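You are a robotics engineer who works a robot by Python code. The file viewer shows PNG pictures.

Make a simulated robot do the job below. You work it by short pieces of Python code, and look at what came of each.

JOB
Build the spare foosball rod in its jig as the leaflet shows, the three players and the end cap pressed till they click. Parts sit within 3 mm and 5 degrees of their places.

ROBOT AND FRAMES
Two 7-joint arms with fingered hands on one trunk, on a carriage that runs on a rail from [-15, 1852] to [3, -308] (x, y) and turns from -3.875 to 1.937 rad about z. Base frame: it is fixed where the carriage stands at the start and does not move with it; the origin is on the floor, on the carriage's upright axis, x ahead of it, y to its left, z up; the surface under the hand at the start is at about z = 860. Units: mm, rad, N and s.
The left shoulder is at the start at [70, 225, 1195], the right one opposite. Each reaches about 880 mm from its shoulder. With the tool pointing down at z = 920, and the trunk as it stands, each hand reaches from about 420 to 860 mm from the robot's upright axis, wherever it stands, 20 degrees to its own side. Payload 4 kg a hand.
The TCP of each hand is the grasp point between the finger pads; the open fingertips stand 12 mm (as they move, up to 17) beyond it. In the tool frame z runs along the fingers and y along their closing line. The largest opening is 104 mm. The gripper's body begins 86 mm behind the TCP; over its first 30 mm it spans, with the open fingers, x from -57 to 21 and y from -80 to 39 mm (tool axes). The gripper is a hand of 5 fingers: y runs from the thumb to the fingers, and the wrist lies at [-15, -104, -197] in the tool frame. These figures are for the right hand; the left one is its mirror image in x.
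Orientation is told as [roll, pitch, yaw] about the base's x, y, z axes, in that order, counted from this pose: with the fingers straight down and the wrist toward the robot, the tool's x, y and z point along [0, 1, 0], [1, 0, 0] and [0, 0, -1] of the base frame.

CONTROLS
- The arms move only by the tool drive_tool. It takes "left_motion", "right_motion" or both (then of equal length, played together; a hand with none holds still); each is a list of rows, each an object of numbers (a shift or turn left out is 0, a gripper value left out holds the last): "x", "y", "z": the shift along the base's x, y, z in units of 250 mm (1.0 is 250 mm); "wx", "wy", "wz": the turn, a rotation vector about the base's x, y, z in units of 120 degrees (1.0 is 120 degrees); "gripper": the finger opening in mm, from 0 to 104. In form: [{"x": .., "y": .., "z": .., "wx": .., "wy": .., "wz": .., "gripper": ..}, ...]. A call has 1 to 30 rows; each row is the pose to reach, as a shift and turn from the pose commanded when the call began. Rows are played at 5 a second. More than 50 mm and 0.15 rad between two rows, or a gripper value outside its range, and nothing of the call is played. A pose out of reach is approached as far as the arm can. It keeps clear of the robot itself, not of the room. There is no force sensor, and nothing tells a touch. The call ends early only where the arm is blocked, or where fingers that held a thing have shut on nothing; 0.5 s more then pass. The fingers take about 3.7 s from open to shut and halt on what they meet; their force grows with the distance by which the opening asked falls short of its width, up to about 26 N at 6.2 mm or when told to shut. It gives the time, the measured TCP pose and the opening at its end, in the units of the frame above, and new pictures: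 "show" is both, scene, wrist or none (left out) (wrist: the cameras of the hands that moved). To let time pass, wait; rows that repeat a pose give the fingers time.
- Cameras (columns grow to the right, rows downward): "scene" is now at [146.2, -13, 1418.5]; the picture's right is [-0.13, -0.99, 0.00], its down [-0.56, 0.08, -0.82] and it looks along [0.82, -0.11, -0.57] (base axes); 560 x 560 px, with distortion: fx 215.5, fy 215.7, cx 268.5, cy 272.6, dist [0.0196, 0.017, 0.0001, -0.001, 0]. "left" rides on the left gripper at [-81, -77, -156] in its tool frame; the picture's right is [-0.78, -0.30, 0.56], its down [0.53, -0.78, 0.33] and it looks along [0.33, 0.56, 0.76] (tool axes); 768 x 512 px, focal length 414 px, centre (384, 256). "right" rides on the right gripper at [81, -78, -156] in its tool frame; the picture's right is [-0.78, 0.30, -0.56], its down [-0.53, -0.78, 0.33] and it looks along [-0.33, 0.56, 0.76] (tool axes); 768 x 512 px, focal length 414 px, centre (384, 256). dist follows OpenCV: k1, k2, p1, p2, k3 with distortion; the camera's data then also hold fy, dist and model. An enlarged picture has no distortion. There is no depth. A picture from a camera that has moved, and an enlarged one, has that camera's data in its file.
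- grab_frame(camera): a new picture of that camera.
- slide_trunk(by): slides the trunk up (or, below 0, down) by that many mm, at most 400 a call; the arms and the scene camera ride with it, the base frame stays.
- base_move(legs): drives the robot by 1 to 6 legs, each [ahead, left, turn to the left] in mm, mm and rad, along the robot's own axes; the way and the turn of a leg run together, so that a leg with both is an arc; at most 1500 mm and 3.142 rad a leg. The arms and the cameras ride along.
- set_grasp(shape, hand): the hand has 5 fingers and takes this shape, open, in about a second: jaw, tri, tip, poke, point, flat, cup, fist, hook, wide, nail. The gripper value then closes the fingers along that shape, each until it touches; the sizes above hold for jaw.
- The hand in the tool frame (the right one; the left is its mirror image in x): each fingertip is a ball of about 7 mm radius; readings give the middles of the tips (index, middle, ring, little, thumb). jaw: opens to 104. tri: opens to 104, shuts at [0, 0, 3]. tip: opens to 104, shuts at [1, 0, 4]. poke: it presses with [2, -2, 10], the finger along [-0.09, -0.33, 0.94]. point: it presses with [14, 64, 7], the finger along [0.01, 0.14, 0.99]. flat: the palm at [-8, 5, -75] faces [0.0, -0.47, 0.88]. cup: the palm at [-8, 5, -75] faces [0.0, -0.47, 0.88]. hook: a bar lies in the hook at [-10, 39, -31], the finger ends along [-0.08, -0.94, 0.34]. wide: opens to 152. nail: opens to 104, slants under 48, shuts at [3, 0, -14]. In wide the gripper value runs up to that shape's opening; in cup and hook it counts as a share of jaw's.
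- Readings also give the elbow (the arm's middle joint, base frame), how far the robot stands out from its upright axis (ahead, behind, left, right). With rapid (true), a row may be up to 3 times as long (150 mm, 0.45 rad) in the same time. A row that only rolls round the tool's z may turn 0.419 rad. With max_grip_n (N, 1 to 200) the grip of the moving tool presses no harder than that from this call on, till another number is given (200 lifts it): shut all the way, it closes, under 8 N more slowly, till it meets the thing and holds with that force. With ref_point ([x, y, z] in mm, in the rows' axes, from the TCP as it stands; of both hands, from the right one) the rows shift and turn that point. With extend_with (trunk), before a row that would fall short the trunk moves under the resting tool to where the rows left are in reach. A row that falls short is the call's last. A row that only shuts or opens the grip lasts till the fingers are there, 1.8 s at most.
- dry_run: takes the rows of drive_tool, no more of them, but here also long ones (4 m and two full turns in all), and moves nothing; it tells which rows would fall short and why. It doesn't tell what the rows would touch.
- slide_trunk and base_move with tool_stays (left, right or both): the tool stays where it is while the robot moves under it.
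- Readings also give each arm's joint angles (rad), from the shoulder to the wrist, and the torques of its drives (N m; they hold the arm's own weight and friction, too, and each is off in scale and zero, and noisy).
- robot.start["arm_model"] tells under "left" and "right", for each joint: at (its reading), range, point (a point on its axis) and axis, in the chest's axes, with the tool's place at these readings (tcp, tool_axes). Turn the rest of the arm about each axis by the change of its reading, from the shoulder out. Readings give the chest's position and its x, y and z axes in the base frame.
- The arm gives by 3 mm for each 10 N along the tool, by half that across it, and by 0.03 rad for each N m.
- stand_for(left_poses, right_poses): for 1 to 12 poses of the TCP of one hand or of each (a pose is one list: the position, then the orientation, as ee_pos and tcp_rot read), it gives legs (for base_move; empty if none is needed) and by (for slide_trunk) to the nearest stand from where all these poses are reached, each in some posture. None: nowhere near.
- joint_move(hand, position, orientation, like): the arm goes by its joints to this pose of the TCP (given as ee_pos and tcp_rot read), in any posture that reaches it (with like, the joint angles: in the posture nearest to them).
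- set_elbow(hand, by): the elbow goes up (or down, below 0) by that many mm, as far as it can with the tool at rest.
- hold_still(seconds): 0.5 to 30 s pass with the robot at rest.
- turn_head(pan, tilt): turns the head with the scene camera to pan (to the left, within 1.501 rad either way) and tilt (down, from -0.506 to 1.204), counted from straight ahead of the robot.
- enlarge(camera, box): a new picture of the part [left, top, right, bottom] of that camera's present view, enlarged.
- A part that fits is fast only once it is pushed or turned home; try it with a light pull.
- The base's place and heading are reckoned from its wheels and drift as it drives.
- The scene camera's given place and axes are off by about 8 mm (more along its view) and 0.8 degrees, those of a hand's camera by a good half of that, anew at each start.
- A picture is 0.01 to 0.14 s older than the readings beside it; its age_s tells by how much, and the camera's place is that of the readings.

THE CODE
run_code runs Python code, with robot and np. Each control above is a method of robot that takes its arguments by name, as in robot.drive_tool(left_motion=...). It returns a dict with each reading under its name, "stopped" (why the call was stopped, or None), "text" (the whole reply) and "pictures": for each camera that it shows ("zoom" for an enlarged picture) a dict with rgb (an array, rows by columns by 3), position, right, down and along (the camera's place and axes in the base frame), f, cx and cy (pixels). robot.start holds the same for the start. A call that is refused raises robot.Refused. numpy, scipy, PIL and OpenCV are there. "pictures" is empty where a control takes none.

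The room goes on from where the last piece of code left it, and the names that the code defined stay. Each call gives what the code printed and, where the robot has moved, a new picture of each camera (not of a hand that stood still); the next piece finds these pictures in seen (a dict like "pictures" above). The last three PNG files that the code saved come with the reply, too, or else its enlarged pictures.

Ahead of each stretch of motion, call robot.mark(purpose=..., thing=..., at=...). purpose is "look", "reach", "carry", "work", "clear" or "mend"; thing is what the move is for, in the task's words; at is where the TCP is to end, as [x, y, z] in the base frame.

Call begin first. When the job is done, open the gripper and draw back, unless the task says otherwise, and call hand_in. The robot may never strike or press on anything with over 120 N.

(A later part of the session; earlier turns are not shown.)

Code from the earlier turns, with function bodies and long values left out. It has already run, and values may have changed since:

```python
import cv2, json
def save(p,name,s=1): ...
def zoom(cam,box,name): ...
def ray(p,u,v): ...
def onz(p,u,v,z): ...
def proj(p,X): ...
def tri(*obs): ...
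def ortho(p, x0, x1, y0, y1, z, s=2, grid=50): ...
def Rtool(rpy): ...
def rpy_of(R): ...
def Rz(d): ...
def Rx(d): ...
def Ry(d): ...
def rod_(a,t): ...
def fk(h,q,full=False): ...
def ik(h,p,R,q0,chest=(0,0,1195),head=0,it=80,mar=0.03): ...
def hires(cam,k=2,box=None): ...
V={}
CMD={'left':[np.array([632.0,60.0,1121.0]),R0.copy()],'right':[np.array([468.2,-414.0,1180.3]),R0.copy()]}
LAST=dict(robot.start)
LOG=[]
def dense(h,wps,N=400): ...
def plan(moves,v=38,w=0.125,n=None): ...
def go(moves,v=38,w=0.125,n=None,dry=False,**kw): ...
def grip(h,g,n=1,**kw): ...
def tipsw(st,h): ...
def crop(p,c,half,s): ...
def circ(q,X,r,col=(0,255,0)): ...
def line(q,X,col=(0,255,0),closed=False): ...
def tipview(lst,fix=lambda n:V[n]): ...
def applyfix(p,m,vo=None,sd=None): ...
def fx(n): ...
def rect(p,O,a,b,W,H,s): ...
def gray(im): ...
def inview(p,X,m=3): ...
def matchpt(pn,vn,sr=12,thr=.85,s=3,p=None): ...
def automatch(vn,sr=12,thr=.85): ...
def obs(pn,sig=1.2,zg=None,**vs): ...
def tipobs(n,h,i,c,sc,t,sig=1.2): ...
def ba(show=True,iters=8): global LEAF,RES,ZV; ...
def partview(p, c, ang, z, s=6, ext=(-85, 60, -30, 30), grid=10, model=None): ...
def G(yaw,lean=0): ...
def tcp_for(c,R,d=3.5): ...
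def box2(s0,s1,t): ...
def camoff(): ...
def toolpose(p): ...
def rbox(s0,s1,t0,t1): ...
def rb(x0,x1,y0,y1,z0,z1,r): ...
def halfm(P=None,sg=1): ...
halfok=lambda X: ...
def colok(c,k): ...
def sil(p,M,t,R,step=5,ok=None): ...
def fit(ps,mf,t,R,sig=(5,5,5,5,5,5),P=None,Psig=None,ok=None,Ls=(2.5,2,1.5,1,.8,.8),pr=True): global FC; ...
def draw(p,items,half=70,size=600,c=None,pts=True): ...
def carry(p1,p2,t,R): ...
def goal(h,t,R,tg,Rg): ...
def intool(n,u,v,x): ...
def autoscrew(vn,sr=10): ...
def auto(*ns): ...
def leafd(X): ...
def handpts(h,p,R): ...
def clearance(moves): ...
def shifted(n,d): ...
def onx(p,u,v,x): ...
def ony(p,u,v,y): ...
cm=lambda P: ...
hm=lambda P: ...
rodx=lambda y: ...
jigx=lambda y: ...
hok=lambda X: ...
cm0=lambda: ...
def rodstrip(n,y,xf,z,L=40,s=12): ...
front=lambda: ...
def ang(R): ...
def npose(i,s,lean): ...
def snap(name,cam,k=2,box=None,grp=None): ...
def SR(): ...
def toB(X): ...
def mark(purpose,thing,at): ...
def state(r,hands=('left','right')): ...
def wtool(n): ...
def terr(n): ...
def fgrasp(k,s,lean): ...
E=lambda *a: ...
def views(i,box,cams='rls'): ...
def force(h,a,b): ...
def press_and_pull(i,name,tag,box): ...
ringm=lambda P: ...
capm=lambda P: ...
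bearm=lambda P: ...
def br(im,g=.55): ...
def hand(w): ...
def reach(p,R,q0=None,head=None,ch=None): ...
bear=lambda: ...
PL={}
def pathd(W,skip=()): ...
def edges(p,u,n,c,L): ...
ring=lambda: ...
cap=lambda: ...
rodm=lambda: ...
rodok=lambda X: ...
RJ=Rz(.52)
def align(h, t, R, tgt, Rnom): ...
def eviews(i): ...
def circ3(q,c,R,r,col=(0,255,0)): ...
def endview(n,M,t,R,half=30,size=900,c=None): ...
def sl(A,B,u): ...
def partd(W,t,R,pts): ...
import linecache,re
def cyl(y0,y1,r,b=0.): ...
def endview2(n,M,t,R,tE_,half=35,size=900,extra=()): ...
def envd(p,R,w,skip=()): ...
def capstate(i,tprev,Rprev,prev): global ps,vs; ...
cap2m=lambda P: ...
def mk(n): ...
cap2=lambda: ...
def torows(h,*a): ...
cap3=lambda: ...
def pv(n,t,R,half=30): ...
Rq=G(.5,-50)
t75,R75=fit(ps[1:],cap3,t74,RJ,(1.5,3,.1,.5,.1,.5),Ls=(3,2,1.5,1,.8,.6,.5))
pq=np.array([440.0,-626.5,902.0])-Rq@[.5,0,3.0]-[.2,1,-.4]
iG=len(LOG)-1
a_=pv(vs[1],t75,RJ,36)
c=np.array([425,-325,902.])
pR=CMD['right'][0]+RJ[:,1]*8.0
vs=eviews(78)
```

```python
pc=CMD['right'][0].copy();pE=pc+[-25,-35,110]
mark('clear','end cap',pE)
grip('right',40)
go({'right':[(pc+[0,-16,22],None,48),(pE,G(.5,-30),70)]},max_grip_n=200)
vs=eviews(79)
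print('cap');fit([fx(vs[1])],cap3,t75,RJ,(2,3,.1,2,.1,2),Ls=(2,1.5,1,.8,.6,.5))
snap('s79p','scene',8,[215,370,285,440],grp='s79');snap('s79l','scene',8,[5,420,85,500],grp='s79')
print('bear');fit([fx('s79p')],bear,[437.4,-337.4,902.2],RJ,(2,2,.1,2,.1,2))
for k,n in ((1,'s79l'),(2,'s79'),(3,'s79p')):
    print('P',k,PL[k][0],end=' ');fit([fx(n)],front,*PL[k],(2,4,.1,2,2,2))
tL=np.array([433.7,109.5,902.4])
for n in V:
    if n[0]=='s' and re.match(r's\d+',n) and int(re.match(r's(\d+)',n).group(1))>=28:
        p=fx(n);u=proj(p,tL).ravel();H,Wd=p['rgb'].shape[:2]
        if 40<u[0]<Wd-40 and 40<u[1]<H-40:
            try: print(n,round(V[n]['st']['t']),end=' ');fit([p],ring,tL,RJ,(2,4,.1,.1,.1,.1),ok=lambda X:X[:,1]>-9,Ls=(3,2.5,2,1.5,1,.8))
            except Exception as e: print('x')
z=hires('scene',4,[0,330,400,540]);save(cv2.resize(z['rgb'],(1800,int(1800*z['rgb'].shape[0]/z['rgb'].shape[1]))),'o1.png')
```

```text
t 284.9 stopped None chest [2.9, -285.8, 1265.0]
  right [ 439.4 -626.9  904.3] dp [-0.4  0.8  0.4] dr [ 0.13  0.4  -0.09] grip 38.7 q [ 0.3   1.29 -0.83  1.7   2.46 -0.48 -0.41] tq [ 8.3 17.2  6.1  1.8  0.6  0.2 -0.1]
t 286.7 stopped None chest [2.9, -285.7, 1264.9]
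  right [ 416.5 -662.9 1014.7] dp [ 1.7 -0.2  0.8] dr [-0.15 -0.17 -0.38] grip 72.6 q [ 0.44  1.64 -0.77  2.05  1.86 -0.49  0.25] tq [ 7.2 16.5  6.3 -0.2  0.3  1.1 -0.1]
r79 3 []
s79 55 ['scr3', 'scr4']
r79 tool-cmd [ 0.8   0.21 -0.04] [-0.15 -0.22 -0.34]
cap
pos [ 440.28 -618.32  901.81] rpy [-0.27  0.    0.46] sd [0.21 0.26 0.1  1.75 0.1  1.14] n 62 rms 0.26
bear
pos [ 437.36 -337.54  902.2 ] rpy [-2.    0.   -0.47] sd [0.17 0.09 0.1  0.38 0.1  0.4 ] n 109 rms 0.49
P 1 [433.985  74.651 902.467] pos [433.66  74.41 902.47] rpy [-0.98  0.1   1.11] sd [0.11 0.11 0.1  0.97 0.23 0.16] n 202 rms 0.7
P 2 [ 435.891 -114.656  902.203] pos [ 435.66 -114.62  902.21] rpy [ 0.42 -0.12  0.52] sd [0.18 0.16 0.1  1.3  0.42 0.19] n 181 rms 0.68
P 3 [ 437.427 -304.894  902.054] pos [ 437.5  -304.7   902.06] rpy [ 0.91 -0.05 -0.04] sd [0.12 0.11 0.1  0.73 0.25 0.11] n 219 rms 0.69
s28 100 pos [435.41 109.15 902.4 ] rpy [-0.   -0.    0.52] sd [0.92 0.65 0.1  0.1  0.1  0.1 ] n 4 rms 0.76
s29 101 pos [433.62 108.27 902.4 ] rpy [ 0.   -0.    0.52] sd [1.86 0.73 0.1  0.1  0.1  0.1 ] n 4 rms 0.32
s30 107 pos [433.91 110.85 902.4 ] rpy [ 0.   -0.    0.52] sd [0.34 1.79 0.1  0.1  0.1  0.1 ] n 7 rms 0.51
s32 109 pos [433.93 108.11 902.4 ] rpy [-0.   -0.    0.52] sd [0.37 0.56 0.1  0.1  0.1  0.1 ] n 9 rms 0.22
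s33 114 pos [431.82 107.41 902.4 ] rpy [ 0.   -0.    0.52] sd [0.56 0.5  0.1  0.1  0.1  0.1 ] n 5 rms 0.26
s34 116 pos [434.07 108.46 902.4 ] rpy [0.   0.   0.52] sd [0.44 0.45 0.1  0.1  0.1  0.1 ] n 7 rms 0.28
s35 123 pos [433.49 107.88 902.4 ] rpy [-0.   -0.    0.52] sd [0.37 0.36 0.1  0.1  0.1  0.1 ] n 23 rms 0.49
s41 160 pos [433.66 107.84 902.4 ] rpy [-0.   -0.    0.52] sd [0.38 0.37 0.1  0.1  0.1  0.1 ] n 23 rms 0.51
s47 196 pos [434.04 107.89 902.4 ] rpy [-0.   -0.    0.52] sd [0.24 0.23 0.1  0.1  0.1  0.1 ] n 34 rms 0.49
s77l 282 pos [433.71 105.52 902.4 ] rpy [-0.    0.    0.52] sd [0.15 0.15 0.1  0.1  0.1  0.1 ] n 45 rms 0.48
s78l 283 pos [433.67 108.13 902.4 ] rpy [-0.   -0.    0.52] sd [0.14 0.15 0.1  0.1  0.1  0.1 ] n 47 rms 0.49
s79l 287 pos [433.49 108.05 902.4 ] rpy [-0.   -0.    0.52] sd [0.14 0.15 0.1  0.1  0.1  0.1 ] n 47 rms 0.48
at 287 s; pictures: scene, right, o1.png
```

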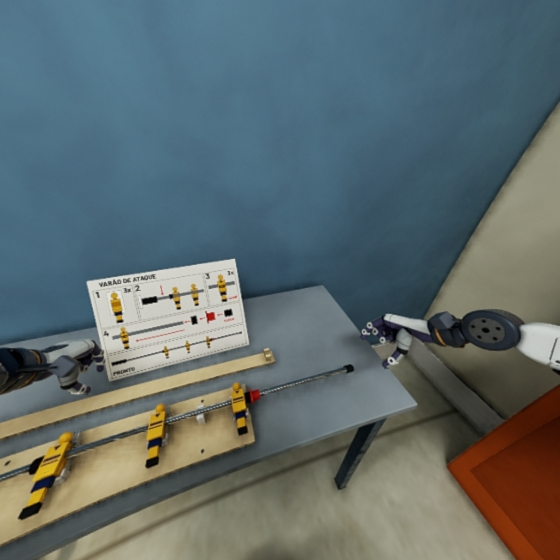

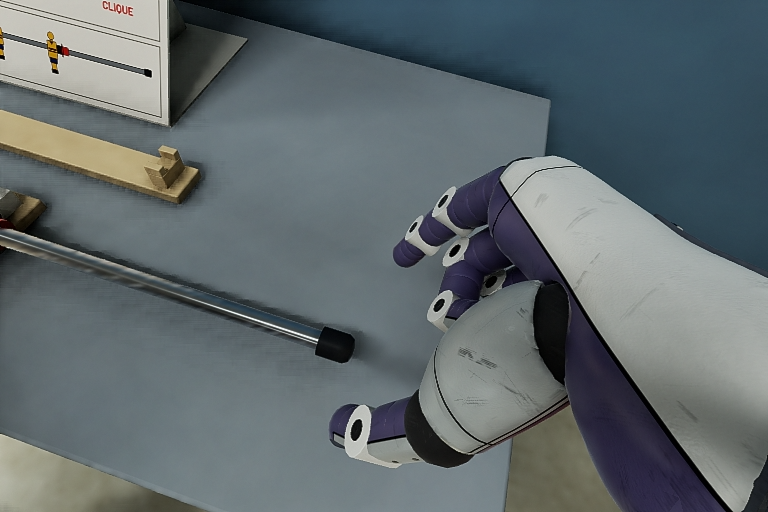

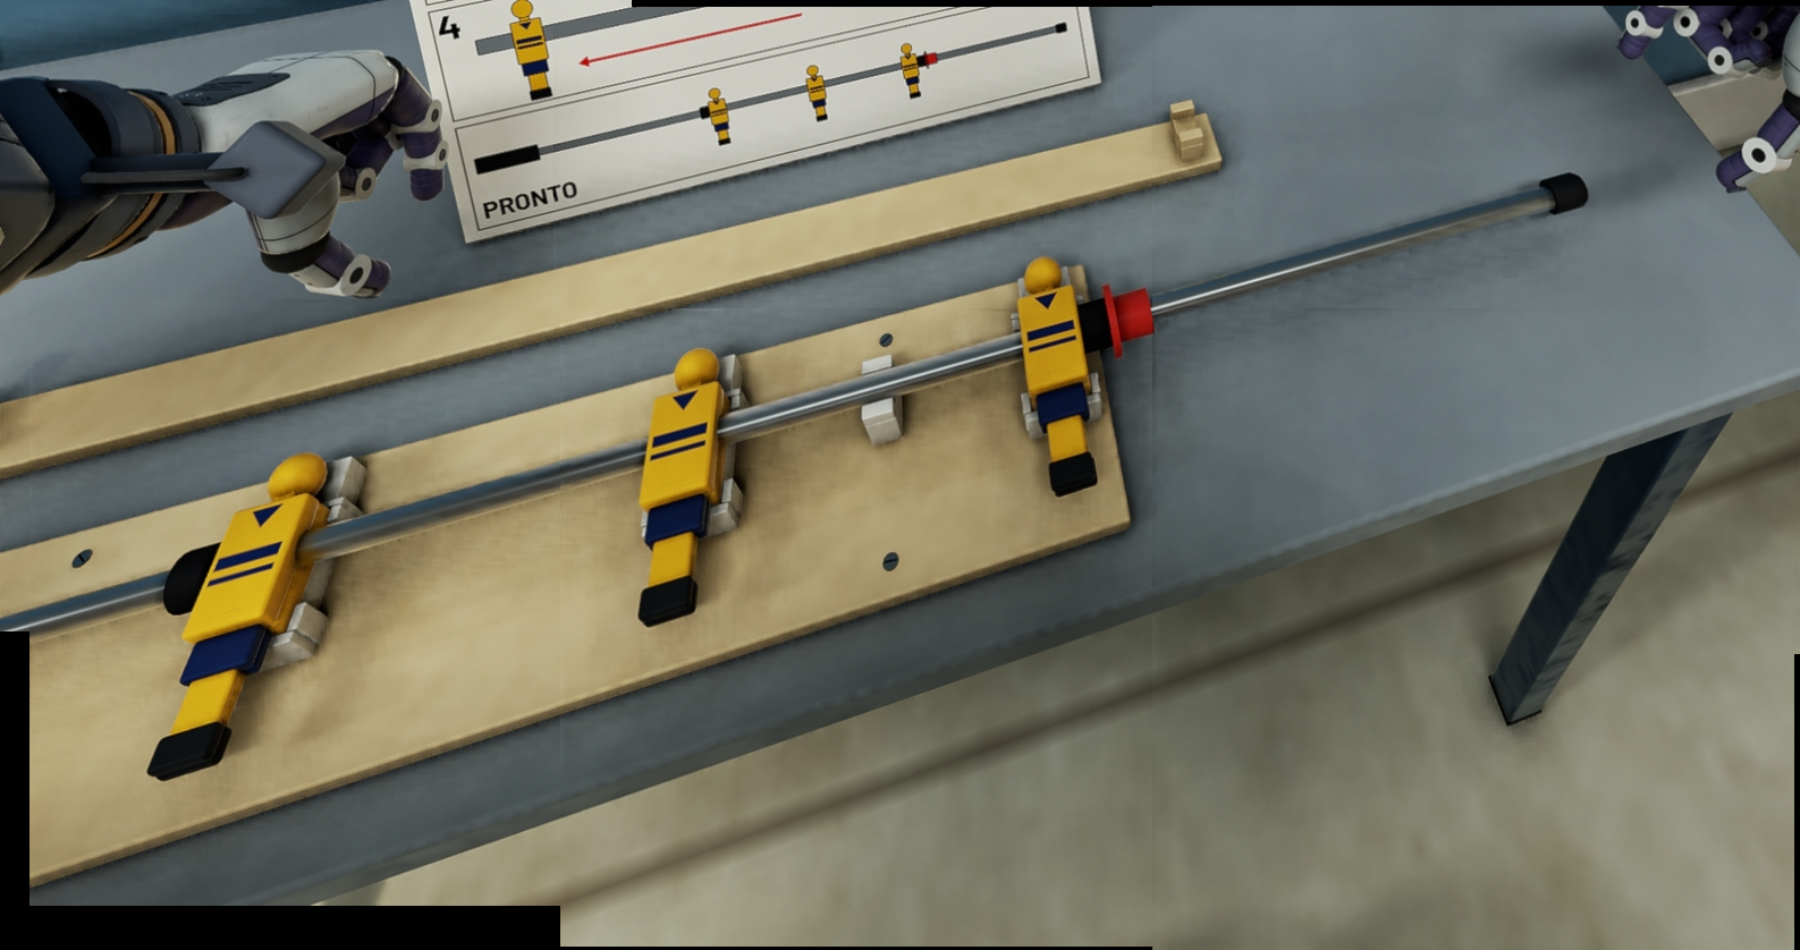

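Request:
hand_in()

```text
Handed in.
```

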